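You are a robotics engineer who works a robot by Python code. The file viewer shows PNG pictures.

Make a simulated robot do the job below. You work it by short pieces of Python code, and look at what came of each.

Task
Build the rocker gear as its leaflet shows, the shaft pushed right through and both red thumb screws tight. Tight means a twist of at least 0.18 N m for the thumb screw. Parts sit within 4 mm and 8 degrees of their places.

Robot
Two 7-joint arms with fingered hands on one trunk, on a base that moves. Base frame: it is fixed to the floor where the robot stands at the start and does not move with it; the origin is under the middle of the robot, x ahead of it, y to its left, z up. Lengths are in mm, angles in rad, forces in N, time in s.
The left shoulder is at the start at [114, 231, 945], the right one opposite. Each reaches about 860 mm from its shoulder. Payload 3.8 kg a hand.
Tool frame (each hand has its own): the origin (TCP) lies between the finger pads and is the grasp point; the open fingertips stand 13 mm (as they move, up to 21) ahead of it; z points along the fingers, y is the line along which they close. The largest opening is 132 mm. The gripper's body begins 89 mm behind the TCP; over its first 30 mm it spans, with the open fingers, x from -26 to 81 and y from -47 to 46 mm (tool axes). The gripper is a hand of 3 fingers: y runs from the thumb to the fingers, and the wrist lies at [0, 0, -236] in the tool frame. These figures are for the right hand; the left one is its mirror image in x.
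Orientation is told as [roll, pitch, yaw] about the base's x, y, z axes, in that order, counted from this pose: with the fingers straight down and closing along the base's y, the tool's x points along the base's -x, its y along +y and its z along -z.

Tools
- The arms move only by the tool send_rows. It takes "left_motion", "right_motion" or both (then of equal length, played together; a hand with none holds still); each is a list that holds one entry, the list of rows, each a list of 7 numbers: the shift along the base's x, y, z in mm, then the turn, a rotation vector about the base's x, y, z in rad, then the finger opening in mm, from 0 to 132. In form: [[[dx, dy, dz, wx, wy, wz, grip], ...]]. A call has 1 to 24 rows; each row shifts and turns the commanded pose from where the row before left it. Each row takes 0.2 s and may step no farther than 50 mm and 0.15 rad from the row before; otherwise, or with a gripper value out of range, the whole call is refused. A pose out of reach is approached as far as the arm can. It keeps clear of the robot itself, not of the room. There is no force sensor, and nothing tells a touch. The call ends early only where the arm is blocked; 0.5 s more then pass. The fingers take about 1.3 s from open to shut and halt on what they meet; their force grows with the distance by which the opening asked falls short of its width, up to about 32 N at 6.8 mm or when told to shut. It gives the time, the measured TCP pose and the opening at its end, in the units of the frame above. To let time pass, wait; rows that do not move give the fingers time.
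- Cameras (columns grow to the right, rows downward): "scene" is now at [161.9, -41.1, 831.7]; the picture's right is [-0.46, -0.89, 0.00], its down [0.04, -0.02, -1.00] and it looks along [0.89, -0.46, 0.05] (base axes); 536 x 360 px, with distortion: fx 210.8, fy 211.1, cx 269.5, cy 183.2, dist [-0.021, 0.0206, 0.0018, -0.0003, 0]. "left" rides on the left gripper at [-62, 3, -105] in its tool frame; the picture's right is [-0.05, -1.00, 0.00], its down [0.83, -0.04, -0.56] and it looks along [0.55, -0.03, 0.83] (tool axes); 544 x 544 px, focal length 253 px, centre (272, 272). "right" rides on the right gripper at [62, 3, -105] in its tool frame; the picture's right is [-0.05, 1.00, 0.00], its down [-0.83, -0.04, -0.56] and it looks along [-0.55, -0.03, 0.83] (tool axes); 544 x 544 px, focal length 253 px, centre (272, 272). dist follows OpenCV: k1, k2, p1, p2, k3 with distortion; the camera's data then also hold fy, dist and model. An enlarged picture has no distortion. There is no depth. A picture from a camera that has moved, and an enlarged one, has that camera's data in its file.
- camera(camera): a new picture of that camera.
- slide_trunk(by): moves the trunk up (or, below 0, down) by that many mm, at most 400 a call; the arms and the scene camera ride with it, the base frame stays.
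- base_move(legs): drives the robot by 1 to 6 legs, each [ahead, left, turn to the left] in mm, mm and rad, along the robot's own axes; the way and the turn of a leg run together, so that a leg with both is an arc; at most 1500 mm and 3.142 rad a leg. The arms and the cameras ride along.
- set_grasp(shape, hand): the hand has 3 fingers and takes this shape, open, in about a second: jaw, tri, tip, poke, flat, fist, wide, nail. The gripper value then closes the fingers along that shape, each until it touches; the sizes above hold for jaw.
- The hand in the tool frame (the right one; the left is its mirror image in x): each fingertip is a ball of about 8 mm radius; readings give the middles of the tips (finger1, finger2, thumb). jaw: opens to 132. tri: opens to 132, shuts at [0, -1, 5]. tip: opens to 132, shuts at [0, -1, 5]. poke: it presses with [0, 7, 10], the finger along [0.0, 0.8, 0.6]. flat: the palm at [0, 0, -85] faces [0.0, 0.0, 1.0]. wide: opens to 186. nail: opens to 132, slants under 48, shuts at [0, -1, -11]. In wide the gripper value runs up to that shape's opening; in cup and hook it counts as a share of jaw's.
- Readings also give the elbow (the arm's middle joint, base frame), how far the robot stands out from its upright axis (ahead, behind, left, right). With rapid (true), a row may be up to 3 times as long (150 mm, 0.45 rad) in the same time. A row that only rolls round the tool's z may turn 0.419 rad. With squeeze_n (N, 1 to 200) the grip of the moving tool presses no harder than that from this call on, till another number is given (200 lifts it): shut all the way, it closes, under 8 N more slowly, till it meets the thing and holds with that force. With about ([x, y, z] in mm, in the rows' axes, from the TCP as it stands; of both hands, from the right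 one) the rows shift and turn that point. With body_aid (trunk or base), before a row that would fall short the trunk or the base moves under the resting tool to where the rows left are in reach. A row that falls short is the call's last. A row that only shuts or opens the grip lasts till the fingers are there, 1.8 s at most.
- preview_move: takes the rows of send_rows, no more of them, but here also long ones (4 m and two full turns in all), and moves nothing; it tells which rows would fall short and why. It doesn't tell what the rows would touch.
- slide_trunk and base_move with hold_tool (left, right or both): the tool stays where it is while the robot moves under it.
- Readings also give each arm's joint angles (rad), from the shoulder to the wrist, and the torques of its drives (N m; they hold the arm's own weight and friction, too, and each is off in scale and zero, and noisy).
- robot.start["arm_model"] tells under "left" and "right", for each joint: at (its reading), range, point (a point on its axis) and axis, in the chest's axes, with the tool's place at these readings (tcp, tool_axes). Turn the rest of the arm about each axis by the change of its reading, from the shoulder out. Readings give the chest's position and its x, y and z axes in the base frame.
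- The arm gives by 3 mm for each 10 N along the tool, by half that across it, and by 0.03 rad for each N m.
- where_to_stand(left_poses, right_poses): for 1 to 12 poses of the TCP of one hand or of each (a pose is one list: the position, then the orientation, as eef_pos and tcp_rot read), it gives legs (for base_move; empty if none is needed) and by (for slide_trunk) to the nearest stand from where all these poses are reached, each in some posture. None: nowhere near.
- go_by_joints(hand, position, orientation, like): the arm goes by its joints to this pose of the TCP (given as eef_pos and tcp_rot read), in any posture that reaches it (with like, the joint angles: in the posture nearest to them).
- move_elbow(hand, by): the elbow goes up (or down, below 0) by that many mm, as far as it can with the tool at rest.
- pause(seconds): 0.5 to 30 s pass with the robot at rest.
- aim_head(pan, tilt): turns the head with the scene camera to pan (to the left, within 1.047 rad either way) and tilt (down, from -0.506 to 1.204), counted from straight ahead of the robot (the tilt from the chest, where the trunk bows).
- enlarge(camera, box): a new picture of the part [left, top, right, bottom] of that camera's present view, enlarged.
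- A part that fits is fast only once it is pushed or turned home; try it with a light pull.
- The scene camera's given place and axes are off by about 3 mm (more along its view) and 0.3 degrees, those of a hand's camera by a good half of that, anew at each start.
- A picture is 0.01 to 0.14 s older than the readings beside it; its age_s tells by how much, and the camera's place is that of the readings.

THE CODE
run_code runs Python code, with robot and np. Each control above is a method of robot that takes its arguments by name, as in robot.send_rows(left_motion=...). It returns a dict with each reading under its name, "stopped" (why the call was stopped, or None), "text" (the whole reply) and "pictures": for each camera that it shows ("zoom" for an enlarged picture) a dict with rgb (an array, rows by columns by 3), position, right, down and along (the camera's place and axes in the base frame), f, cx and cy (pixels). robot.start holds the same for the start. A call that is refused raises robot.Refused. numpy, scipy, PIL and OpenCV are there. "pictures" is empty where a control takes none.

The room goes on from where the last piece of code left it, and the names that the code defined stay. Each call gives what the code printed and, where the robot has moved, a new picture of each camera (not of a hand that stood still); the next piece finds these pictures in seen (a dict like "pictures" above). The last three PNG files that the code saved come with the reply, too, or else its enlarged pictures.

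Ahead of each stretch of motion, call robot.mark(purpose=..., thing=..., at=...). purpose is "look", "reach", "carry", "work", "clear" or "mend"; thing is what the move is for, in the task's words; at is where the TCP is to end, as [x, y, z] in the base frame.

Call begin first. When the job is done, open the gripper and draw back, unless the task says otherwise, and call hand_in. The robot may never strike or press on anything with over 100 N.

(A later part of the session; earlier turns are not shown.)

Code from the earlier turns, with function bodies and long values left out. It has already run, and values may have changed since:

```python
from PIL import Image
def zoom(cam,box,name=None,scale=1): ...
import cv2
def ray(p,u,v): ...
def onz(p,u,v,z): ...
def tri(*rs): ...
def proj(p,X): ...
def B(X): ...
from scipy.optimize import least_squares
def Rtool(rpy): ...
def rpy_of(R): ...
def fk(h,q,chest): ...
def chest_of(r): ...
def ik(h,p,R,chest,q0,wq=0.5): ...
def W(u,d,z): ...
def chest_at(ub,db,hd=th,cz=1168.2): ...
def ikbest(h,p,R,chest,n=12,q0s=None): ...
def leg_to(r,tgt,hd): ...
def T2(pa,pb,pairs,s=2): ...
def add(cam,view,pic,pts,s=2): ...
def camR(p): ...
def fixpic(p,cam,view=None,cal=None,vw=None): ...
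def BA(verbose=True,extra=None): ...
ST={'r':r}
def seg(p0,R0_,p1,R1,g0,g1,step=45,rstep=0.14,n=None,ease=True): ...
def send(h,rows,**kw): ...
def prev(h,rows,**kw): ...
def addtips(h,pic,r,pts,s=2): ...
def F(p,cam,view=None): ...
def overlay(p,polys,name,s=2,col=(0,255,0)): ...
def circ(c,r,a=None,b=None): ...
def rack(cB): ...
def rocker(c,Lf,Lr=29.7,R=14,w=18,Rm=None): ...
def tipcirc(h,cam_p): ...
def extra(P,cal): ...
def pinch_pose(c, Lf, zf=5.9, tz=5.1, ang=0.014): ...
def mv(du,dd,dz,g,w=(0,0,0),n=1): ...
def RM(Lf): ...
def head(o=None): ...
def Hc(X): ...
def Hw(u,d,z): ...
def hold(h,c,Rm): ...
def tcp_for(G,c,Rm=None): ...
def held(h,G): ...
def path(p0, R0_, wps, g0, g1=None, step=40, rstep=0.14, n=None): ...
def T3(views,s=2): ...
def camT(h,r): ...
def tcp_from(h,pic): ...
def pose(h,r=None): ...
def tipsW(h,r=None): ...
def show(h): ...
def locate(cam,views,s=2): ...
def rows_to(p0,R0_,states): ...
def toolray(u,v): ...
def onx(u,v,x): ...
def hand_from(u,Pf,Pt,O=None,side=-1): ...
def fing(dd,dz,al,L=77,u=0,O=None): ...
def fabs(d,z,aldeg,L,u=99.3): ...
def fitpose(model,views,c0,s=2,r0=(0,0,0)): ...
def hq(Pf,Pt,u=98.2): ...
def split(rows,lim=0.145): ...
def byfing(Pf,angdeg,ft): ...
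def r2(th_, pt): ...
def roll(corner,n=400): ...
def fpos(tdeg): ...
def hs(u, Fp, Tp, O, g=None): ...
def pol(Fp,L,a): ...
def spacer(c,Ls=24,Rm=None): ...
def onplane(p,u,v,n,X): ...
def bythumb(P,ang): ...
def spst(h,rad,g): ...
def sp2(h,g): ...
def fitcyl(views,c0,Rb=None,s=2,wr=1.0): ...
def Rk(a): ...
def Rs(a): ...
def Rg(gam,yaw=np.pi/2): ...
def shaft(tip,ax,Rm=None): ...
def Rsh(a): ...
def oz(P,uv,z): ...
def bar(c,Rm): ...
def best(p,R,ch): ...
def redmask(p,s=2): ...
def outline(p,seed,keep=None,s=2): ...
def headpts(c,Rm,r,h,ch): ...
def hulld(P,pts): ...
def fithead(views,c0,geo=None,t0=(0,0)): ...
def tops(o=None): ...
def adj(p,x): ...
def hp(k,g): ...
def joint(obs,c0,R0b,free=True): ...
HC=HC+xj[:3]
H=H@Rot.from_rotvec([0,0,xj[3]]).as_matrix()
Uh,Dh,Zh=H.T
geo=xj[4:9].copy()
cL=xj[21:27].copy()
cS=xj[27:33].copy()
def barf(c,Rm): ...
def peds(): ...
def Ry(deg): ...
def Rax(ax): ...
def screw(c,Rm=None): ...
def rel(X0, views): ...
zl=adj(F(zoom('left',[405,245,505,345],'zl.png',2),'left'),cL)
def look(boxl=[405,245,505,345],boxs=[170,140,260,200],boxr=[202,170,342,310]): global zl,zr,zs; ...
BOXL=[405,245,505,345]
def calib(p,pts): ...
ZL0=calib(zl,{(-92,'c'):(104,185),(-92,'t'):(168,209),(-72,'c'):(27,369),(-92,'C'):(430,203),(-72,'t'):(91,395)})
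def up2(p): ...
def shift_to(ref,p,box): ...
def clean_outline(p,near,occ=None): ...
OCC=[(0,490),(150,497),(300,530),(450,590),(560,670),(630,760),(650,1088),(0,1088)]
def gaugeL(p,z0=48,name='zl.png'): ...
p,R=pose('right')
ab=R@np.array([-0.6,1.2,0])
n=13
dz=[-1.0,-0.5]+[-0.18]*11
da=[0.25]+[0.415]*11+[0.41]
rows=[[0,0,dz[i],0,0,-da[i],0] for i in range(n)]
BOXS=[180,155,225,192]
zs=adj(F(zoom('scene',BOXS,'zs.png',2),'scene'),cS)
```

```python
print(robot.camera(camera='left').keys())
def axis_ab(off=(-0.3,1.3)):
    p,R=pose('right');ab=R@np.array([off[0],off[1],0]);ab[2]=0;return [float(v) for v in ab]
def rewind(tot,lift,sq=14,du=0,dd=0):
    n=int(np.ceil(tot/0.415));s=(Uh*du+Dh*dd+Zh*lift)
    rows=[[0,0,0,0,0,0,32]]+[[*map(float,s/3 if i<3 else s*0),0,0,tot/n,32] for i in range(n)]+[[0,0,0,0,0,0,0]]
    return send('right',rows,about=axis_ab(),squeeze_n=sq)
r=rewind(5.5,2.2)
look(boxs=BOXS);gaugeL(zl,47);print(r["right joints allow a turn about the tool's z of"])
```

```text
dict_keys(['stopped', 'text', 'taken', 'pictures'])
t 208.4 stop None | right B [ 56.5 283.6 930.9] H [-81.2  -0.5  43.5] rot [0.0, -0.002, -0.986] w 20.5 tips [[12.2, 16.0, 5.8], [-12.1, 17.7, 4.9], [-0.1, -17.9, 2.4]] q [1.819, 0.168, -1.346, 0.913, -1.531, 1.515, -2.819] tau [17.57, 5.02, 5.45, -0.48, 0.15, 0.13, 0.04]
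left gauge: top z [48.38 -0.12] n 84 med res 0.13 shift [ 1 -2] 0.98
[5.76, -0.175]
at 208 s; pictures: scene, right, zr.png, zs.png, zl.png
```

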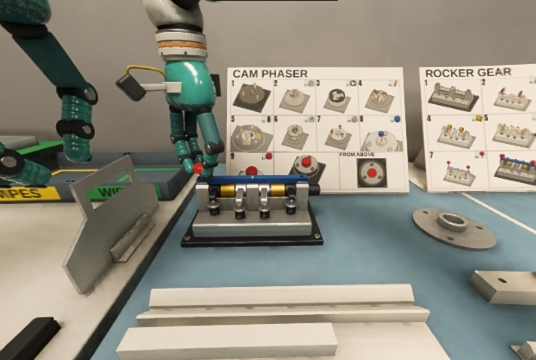

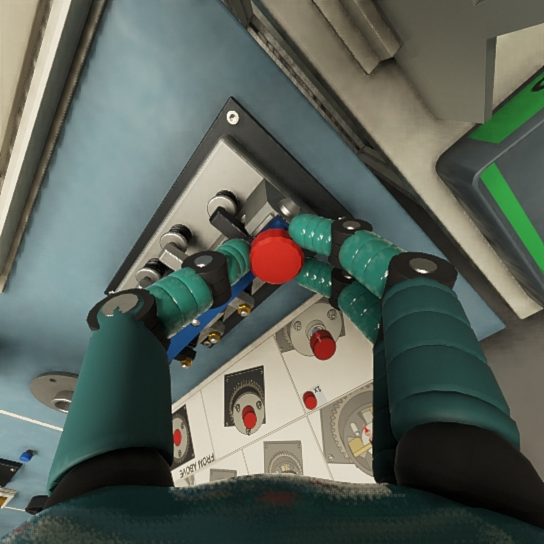

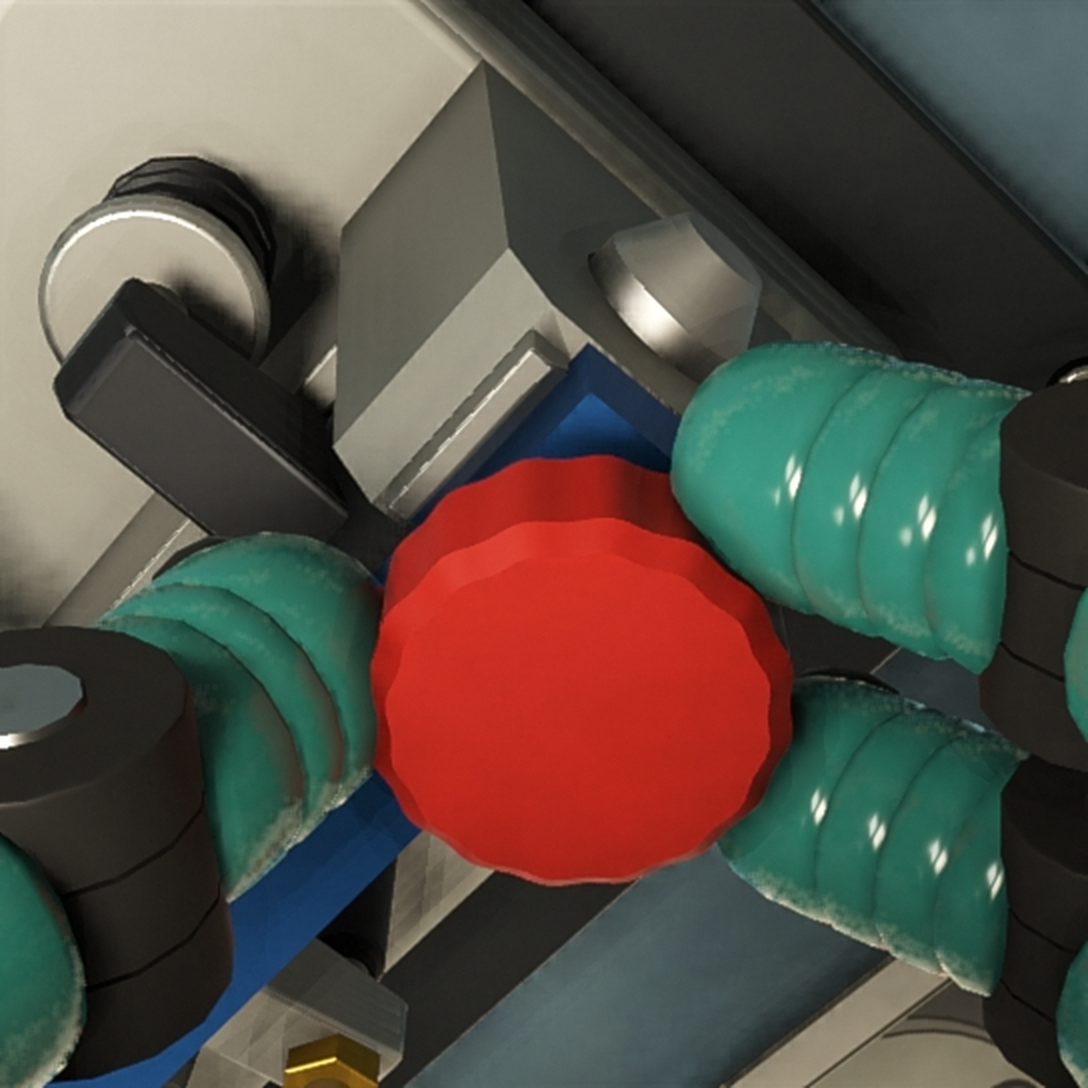

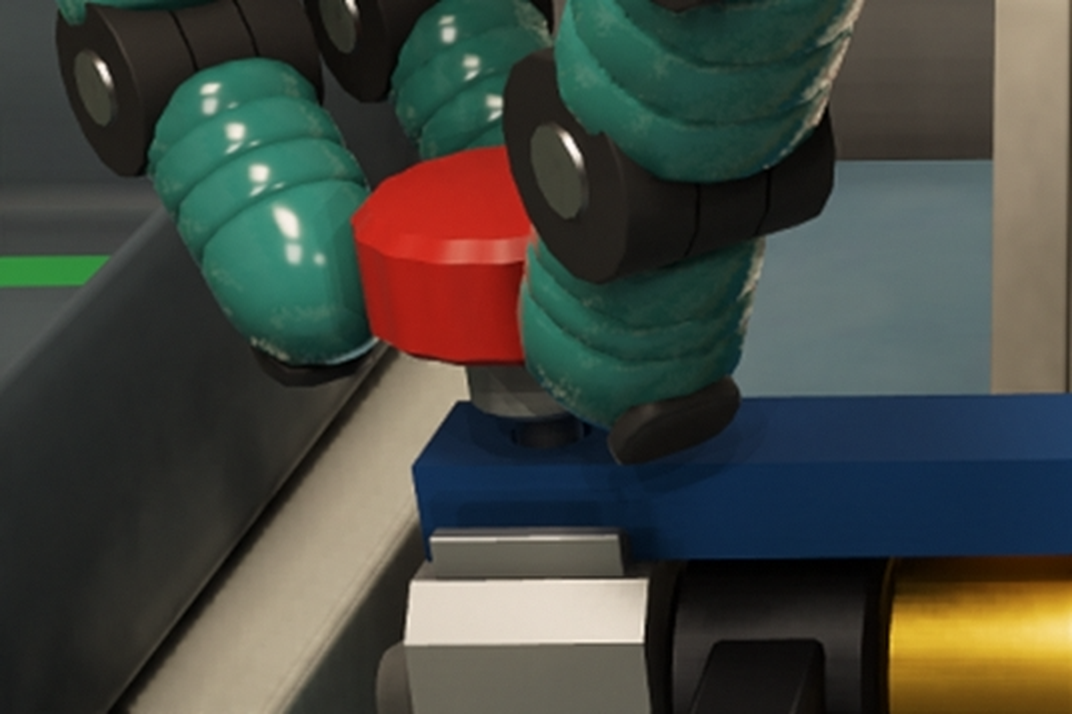

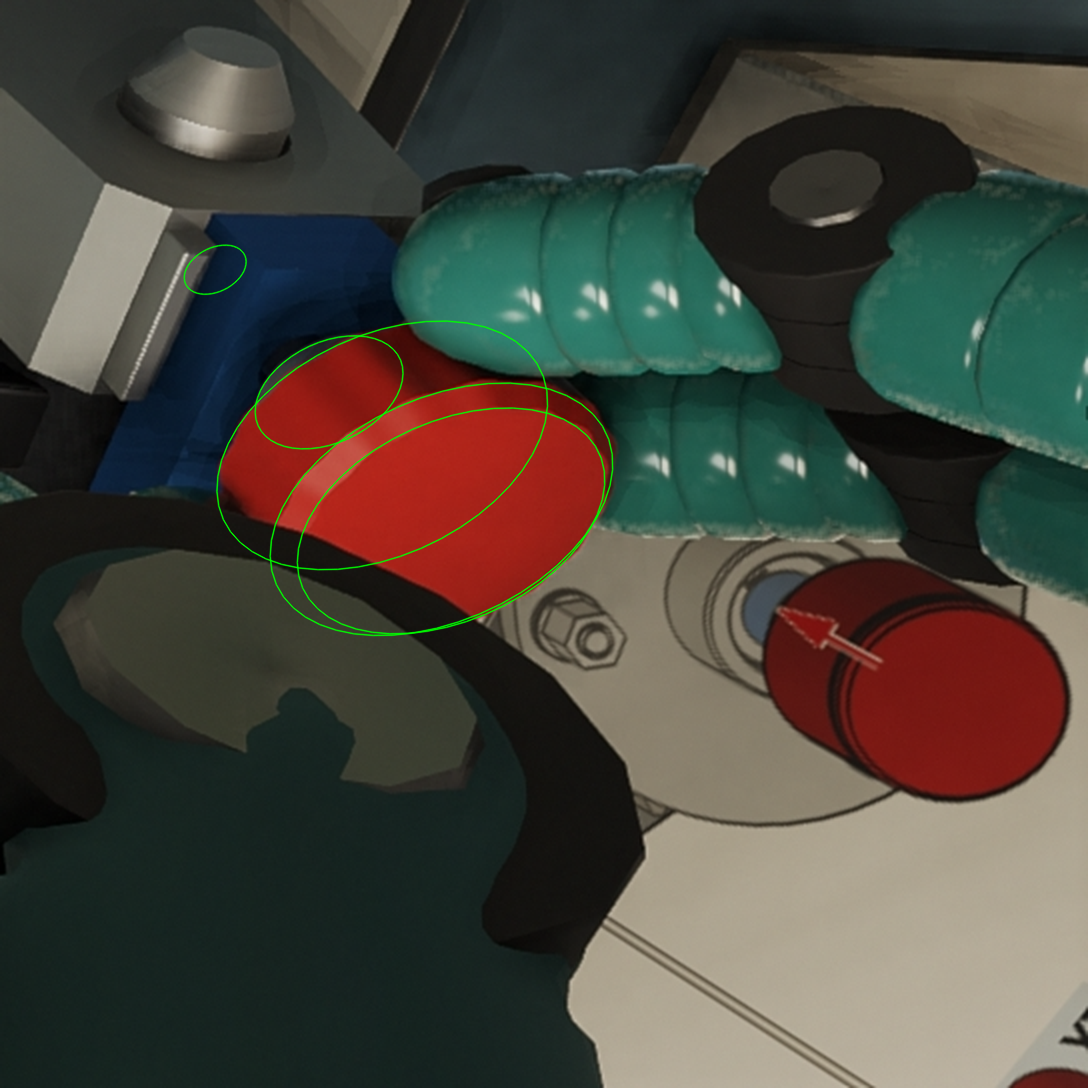

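```python
def turn(tot,feed,**kw):
    n=int(np.ceil((tot-0.2)/0.417));da=[0.2]+[(tot-0.2)/n]*n
    return send('right',[[0,0,-feed*a/tot,0,0,-a,0] for a in da],about=axis_ab(),**kw)
r=turn(5.62,1.3)
look(boxs=BOXS);gaugeL(zl,47);print(r["right joints allow a turn about the tool's z of"])
```

```text
t 211.7 stop None | right B [ 56.5 284.7 932.3] H [-81.1   0.6  44.8] rot [-0.005, -0.003, -0.329] w 19.3 tips [[12.5, 14.8, 4.6], [-13.0, 16.5, 5.6], [-0.1, -17.9, 2.4]] q [1.845, 0.175, -1.398, 0.915, -1.478, 1.489, 2.805] tau [17.9, 5.79, 5.2, -0.64, 0.04, 0.37, 0.11]
left gauge: top z [47.59 -0.05] n 99 med res 0.19 shift [0 0] 0.8
[0.175, -5.76]
at 212 s; pictures: scene, right, zr.png, zs.png, zl.png
```

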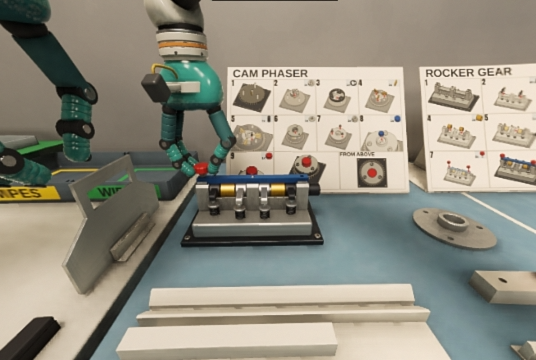

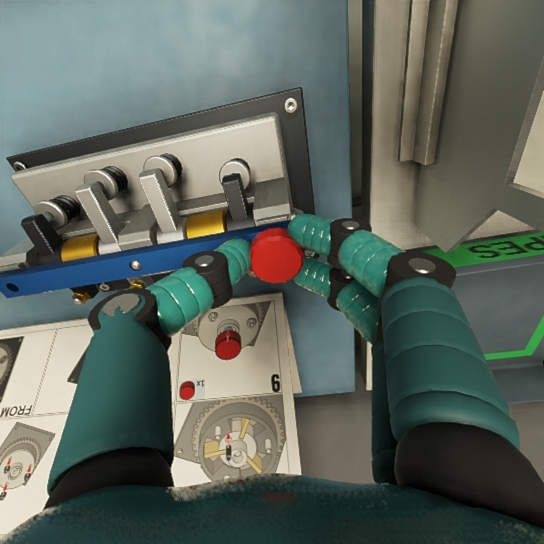

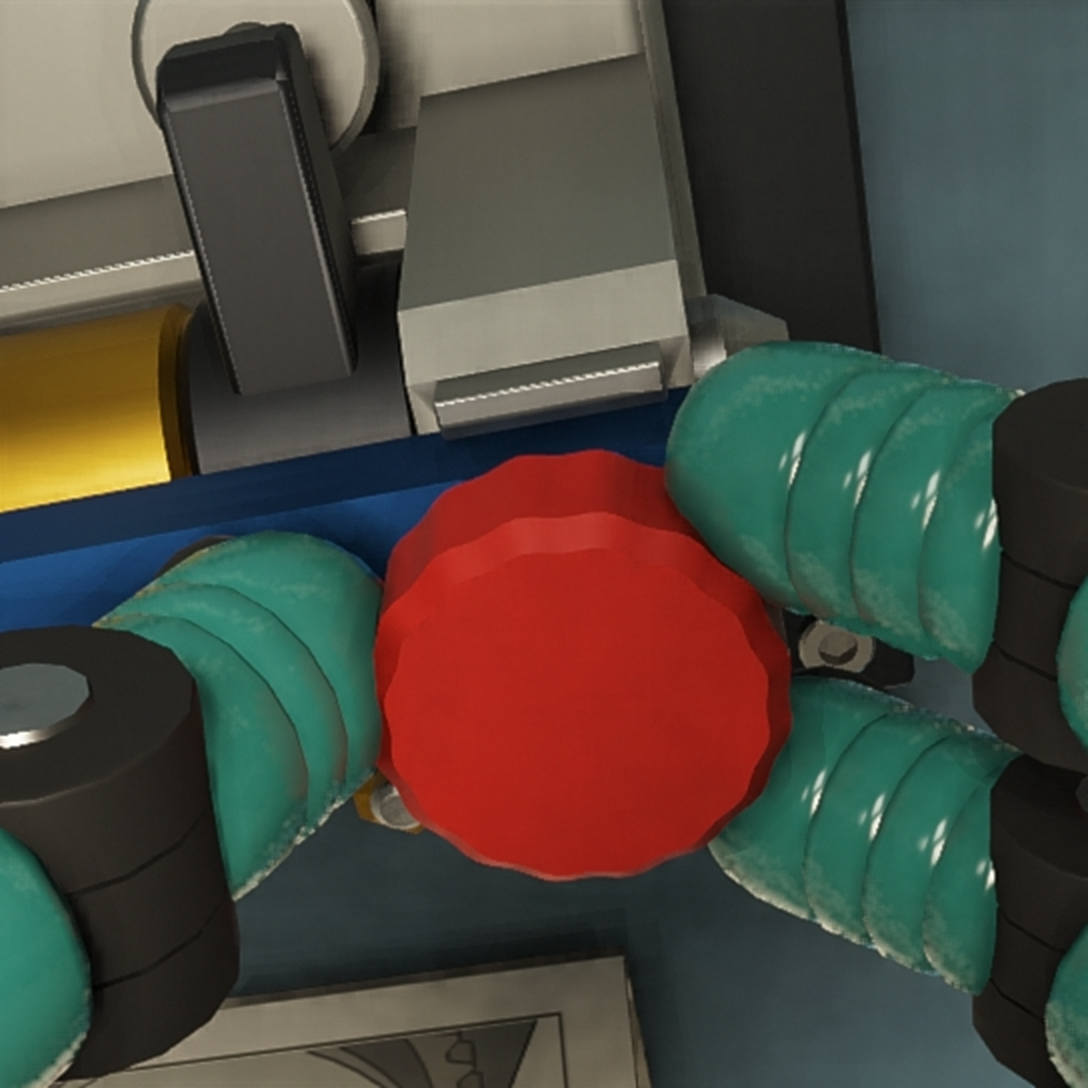

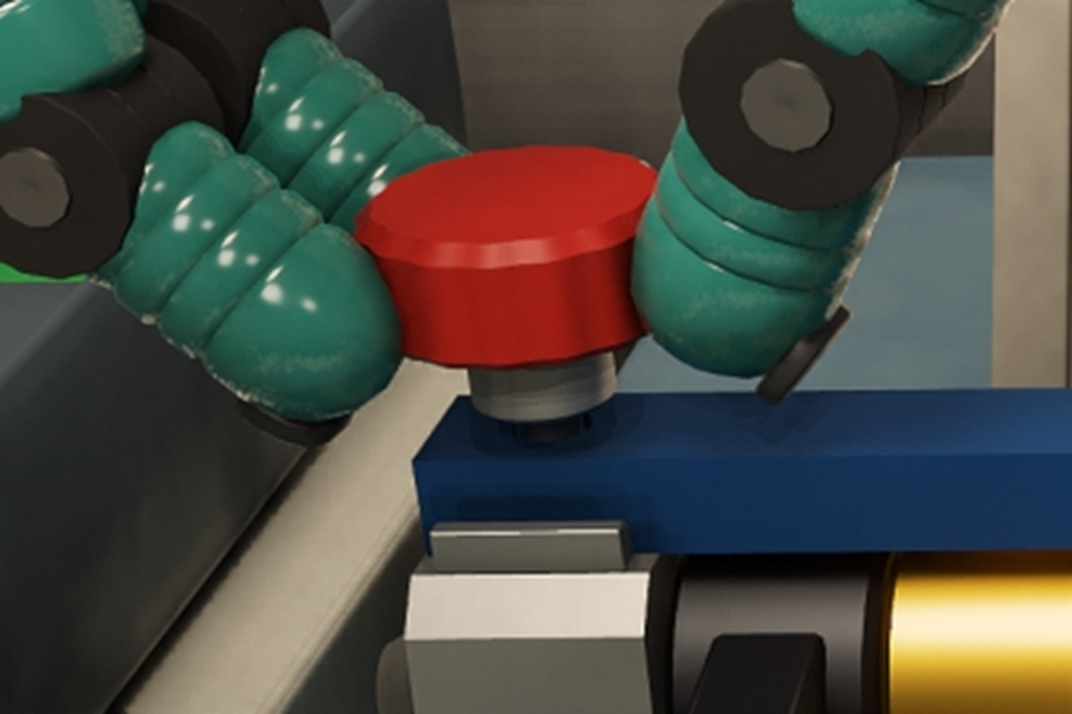

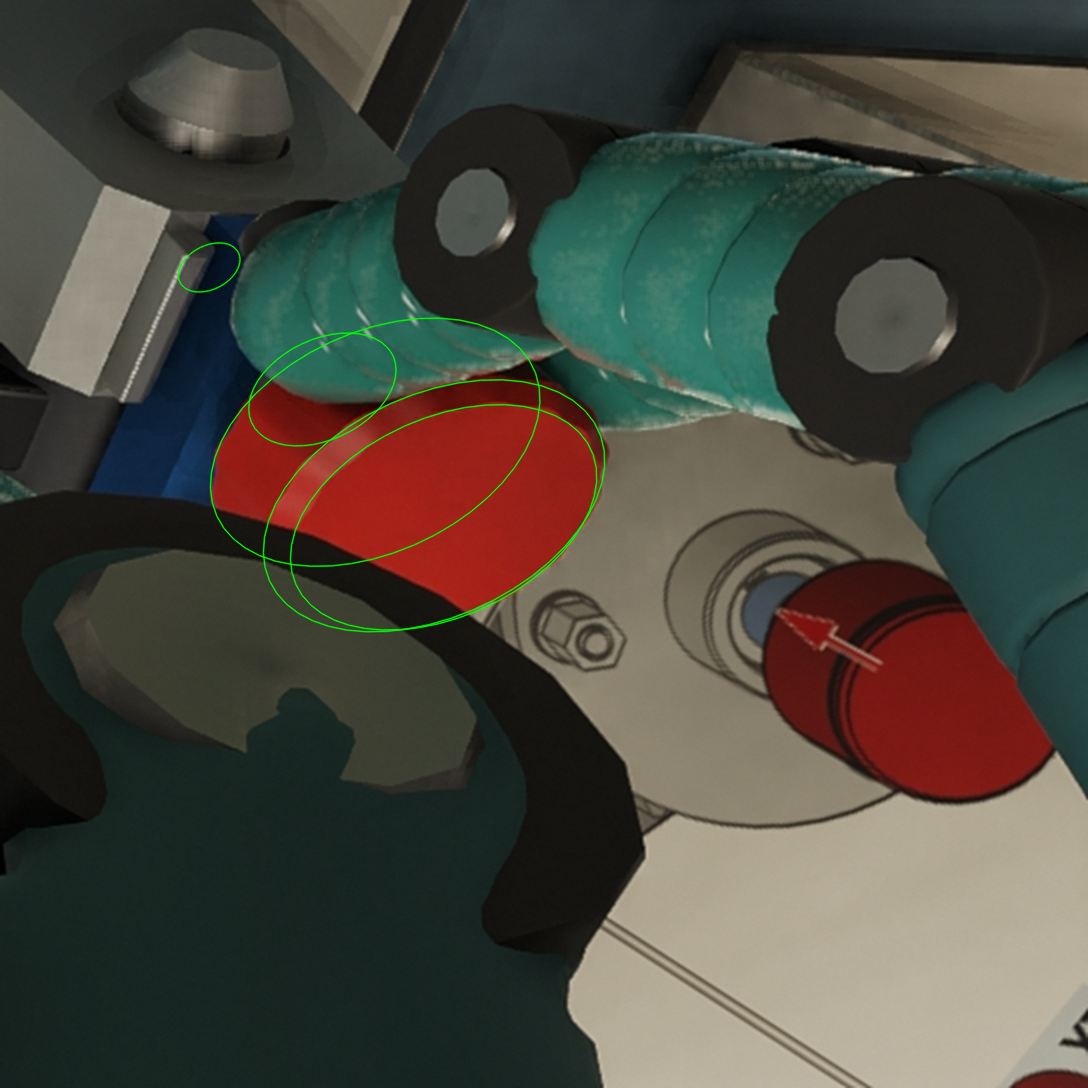

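```python
def gz(z0):
    global zl
    zl=adj(F(zoom('left',BOXL),'left'),cL);return gaugeL(zl,z0)
r=rewind(5.62,1.0);r=turn(5.62,0.9);z=gz(46.7)
if 46.2<z<47.2:
    r=rewind(5.62,0.0);r=turn(5.62,0.9)
look(boxs=BOXS);gaugeL(zl,45.8)
```

```text
t 217.2 stop None | right B [ 57.3 284.9 932.6] H [-80.4   0.8  45.1] rot [-0.004, -0.005, -0.989] w 19.9 tips [[12.5, 14.8, 4.6], [-13.0, 16.5, 5.6], [-0.1, -17.9, 2.4]] q [1.822, 0.162, -1.344, 0.902, -1.531, 1.522, -2.82] tau [17.98, 4.95, 5.31, -0.39, 0.14, 0.16, 0.1]
t 220.6 stop None | right B [ 57.  284.7 930.1] H [-80.6   0.6  42.7] rot [-0.004, -0.0, -0.323] w 19.3 tips [[12.3, 14.2, 5.1], [-11.9, 16.1, 4.5], [-0.1, -17.9, 2.4]] q [1.845, 0.169, -1.395, 0.906, -1.48, 1.492, 2.796] tau [17.69, 5.18, 5.0, -0.82, -0.07, 0.02, 0.13]
left gauge: top z [46.57 -0.12] n 102 med res 0.18 shift [ 1 -2] 0.78
t 226.3 stop None | right B [ 56.1 284.2 929.3] H [-81.5   0.1  41.8] rot [0.0, -0.002, -0.985] w 19.4 tips [[11.9, 16.3, 5.1], [-12.3, 17.3, 4.7], [-0.1, -17.9, 2.4]] q [1.819, 0.171, -1.344, 0.918, -1.534, 1.515, -2.817] tau [17.92, 4.66, 5.47, -0.03, 0.3, 0.19, 0.06]
t 229.6 stop None | right B [ 57.1 284.9 929.7] H [-80.5   0.8  42.3] rot [-0.005, -0.002, -0.328] w 18.0 tips [[11.9, 16.3, 5.1], [-11.8, 15.3, 4.2], [-0.9, -18.5, 4.1]] q [1.841, 0.169, -1.4, 0.906, -1.48, 1.489, 2.801] tau [17.14, 4.12, 5.04, 0.11, 0.64, 0.4, 0.1]
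left gauge: top z [45.67 -0.07] n 102 med res 0.18 shift [ 0 -1] 0.74
at 230 s; pictures: scene, zr.png, zs.png, zl.png
```

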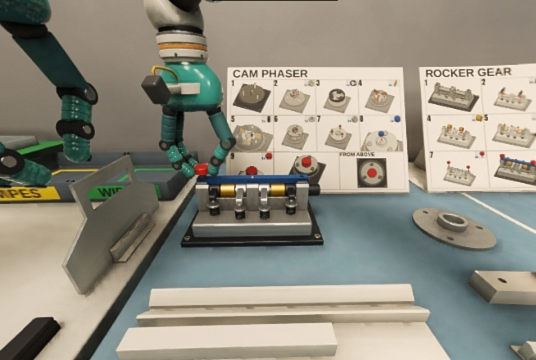

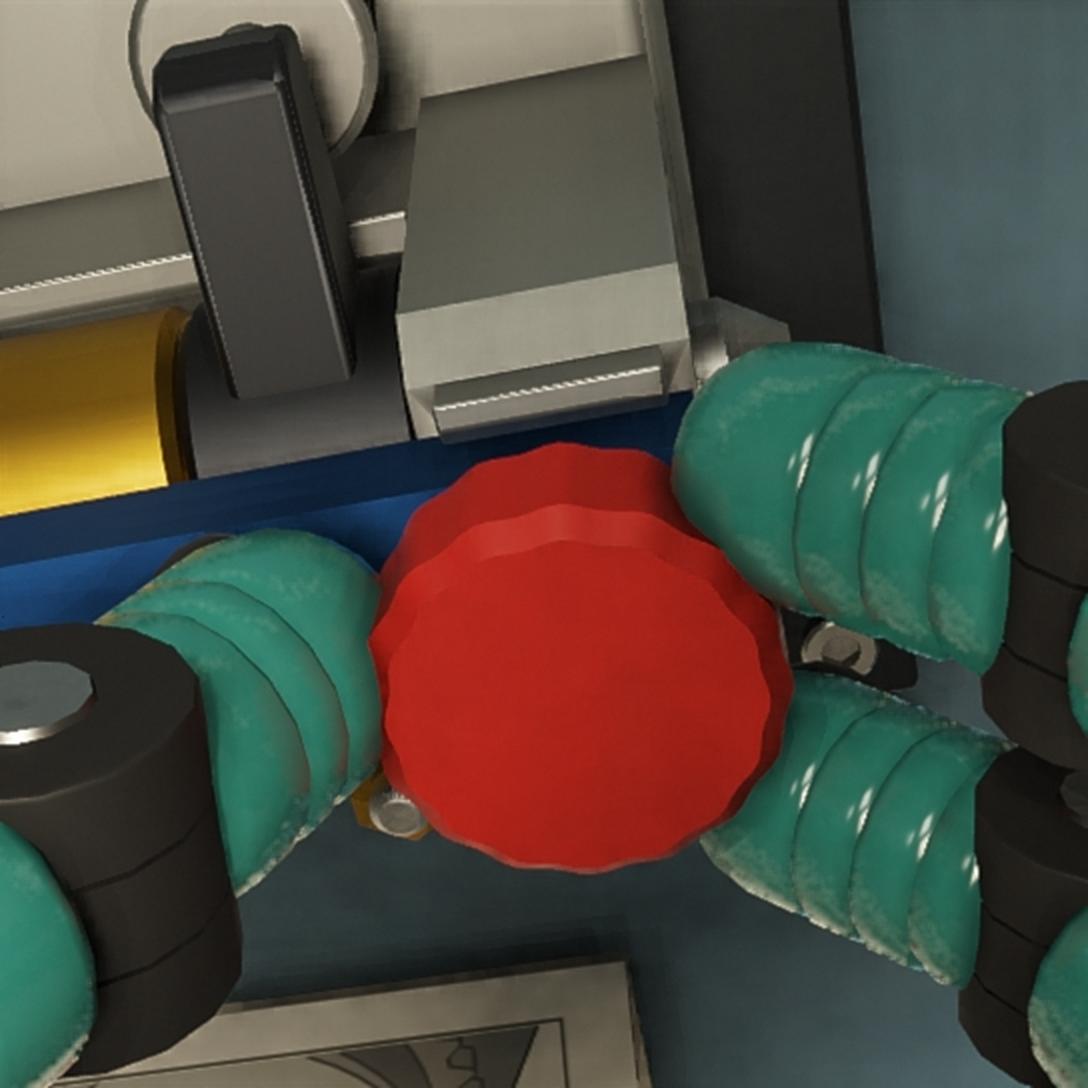

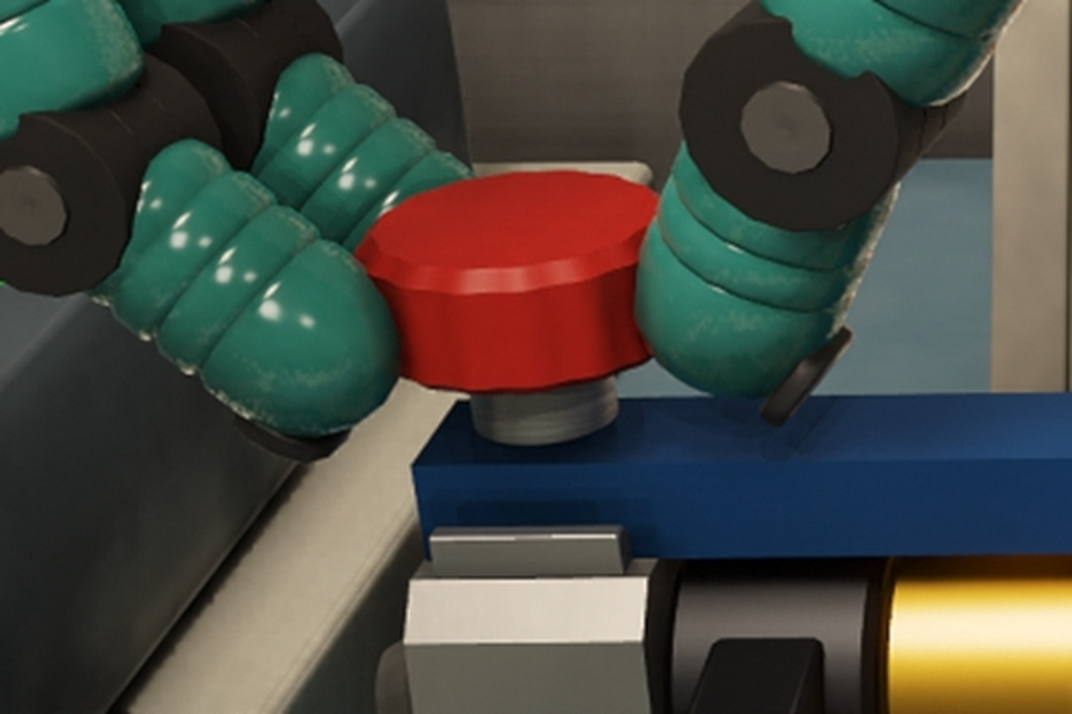

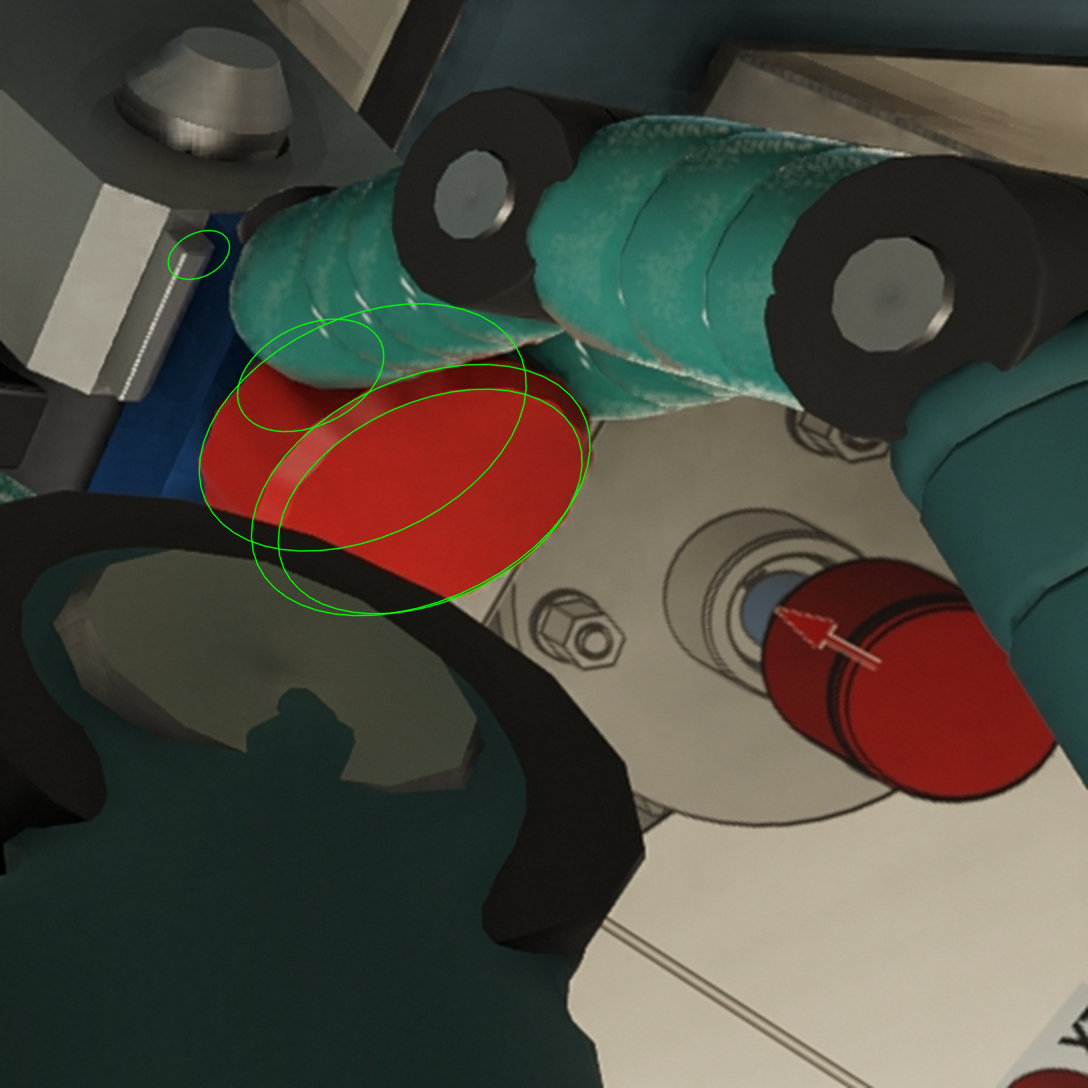

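```python
z1=F(zoom('right',[0,250,80,330],'z1.png',2),'right')
z2=adj(F(zoom('scene',[280,160,325,197],'z2.png',2),'scene'),cS)
z3=F(zoom('right',[100,235,170,305],'z3.png',2),'right')
```

```text
at 230 s; pictures: z1.png, z2.png, z3.png
```

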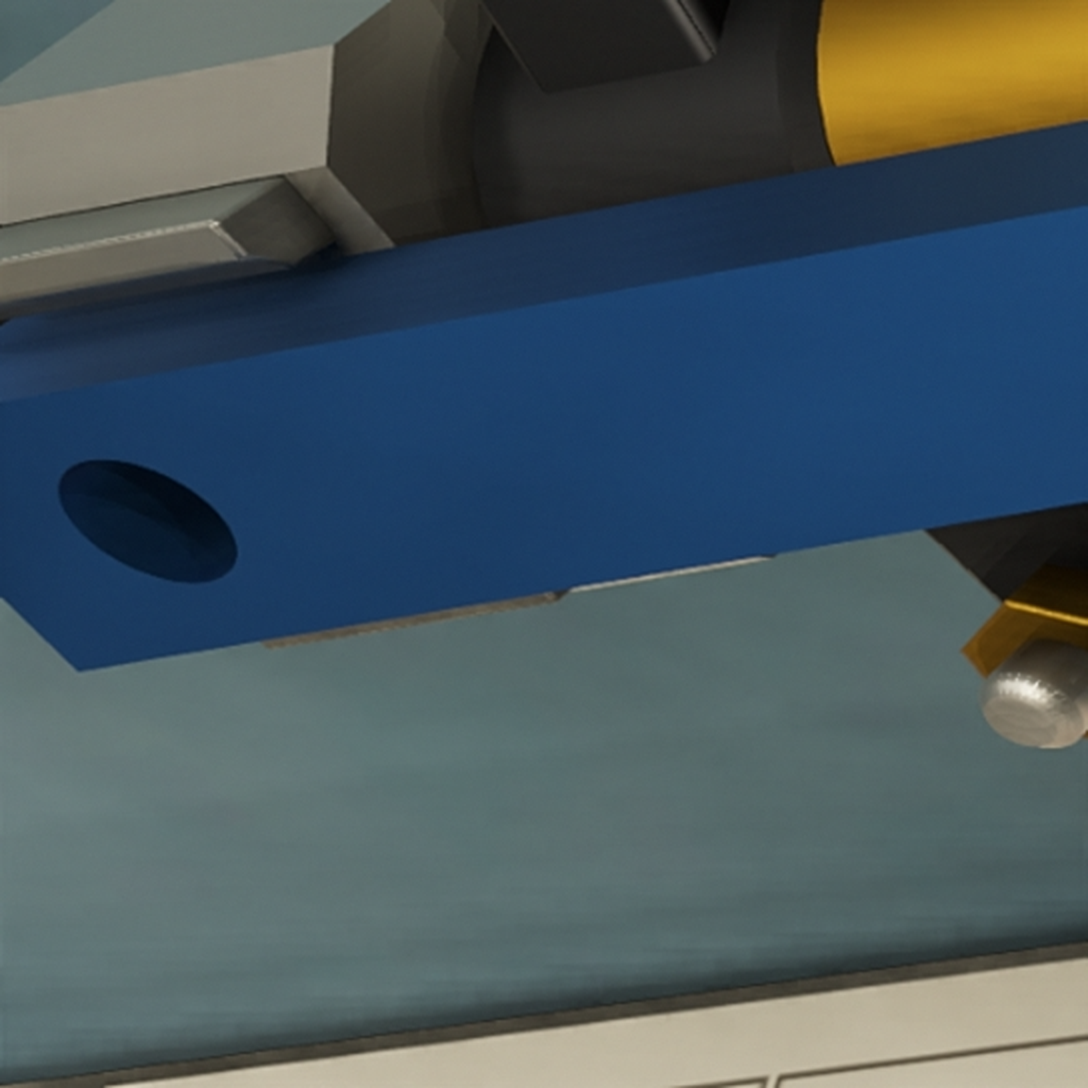

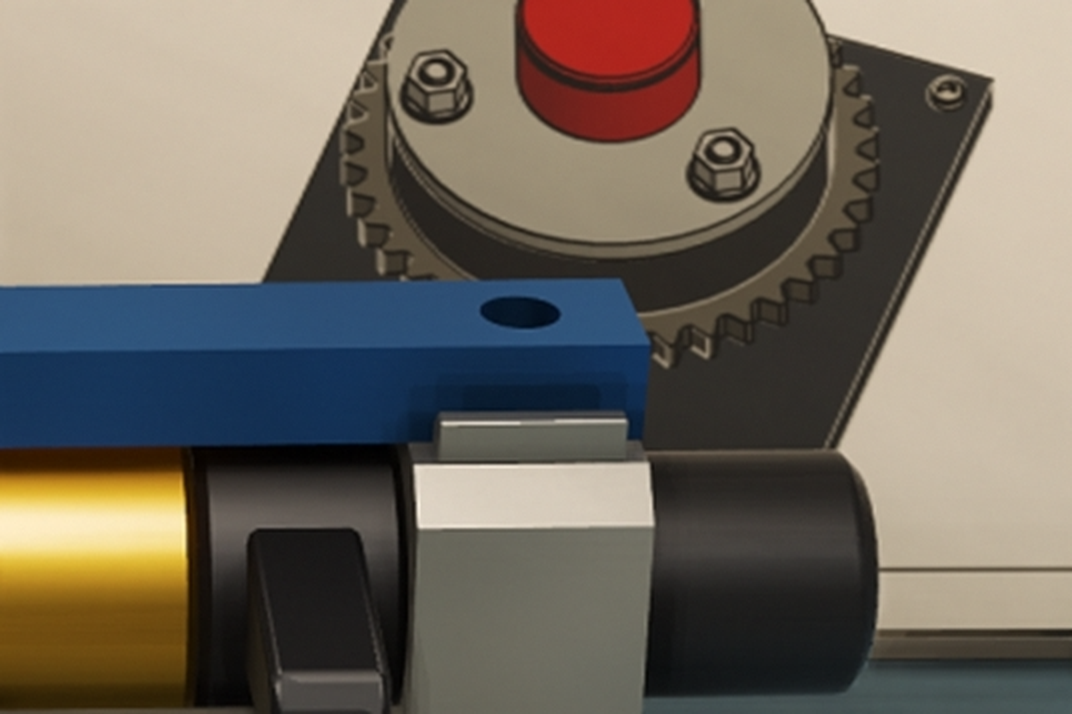

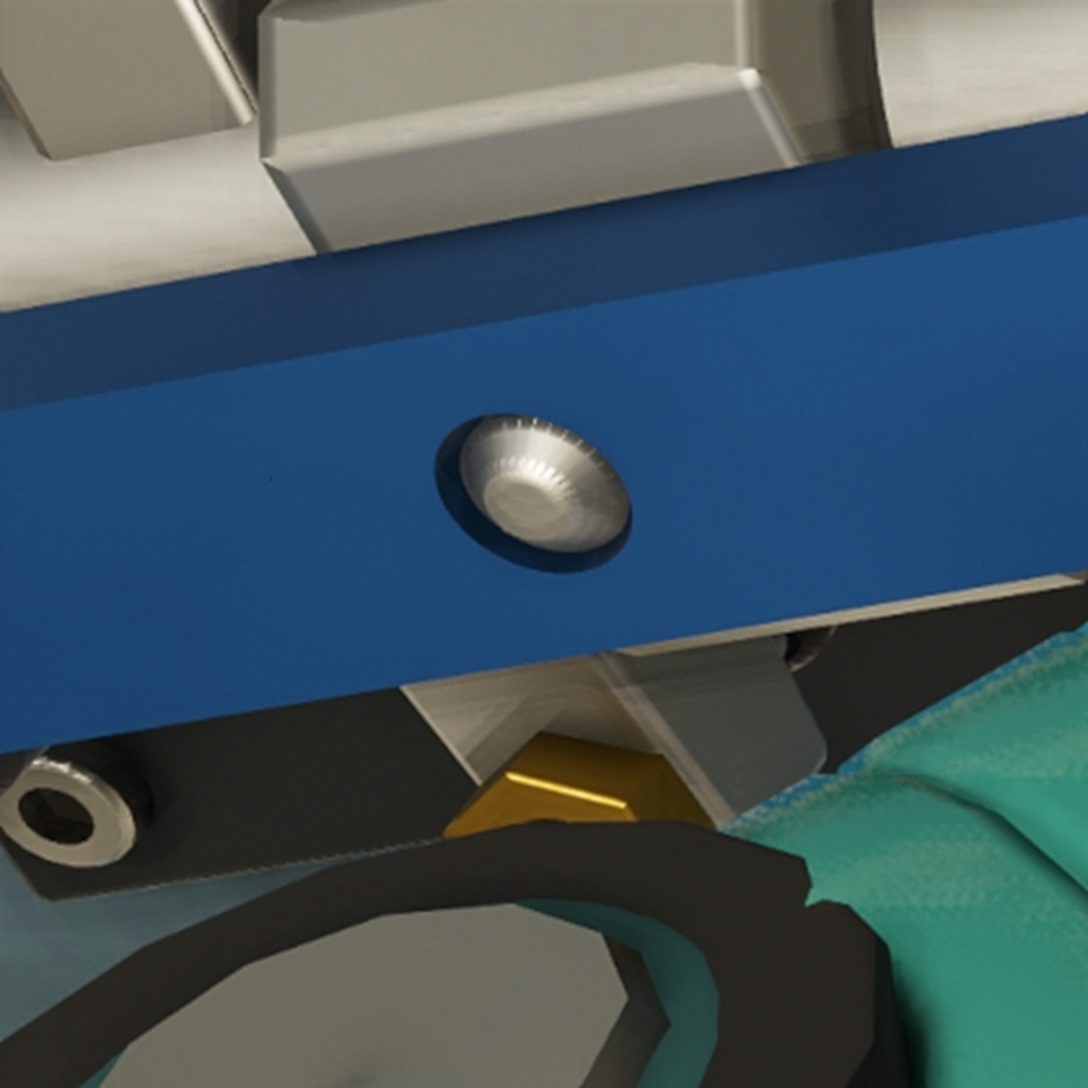

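```python
Z1=calib(z1,{(72,'t'):(328,165),(72,'c'):(333,44)})
Z2=calib(z2,{(72,'t'):(415,463),(72,'c'):(417,528),(92,'t'):(650,461),(92,'c'):(654,526)})
for nm,a,b in[('hole',(148,521),(520,312)),('RB',(78,670),(621,279))]:
    x,e=T3([(Z1,a),(Z2,b)]);print(nm,Hc(x).round(2),e)
for z in(17.3,18): print(z,Hc(onz(Z1,395.5/2,246.5/2,HC[2]+z)).round(2),Hc(onz(Z1,148.5/2,521.5/2,HC[2]+z+8)).round(2))
```

```text
calib [-0.75  0.1   0.24] [-0.6  0.4  0.6 -0.4]
calib [ 0.22 -0.17 -0.07] [-0.4  0.4  0.6 -0.1 -0.4  0.1  0.2 -0.4]
hole [82.24  0.47 26.3 ] [0.05, 0.05]
RB [92.26  7.49 26.25] [0.04, 0.04]
17.3 [72.1  -6.52 17.3 ] [83.78  1.02 25.3 ]
18 [71.21 -6.82 18.  ] [82.76  0.66 26.  ]
at 230 s; pictures: none, as the robot has not moved
```

```python
r=rewind(5.62,0.0);zr0=F(zoom('right',[222,205,332,315],'zr0.png',2),'right')
r=turn(5.62,0.9);zr1=F(zoom('right',[222,205,332,315],'zr1.png',2),'right');z=gz(44.8)
```

```text
t 235.6 stop None | right B [ 57.9 285.  929.3] H [-79.7   0.9  41.9] rot [-0.004, -0.002, -0.993] w 19.8 tips [[12.4, 16.6, 5.1], [-11.8, 15.3, 4.2], [-0.5, -17.3, 3.5]] q [1.815, 0.166, -1.347, 0.909, -1.532, 1.515, -2.817] tau [20.33, 5.28, 6.29, -0.47, 0.2, 0.09, 0.06]
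t 238.8 stop None | right B [ 56.7 280.6 928.3] H [-81.   -3.5  40.8] rot [-0.007, 0.003, -0.325] w 19.0 tips [[11.9, 11.1, 2.7], [-12.1, 19.1, 5.8], [-0.5, -17.3, 3.5]] q [1.843, 0.171, -1.408, 0.916, -1.47, 1.485, 2.805] tau [19.2, 6.99, 5.14, -3.26, -1.34, -1.05, 0.26]
left gauge: top z [44.9  -0.27] n 85 med res 0.19 shift [ 7 -4] 0.83
at 239 s; pictures: scene, right, zr0.png, zr1.png, zl.png
```

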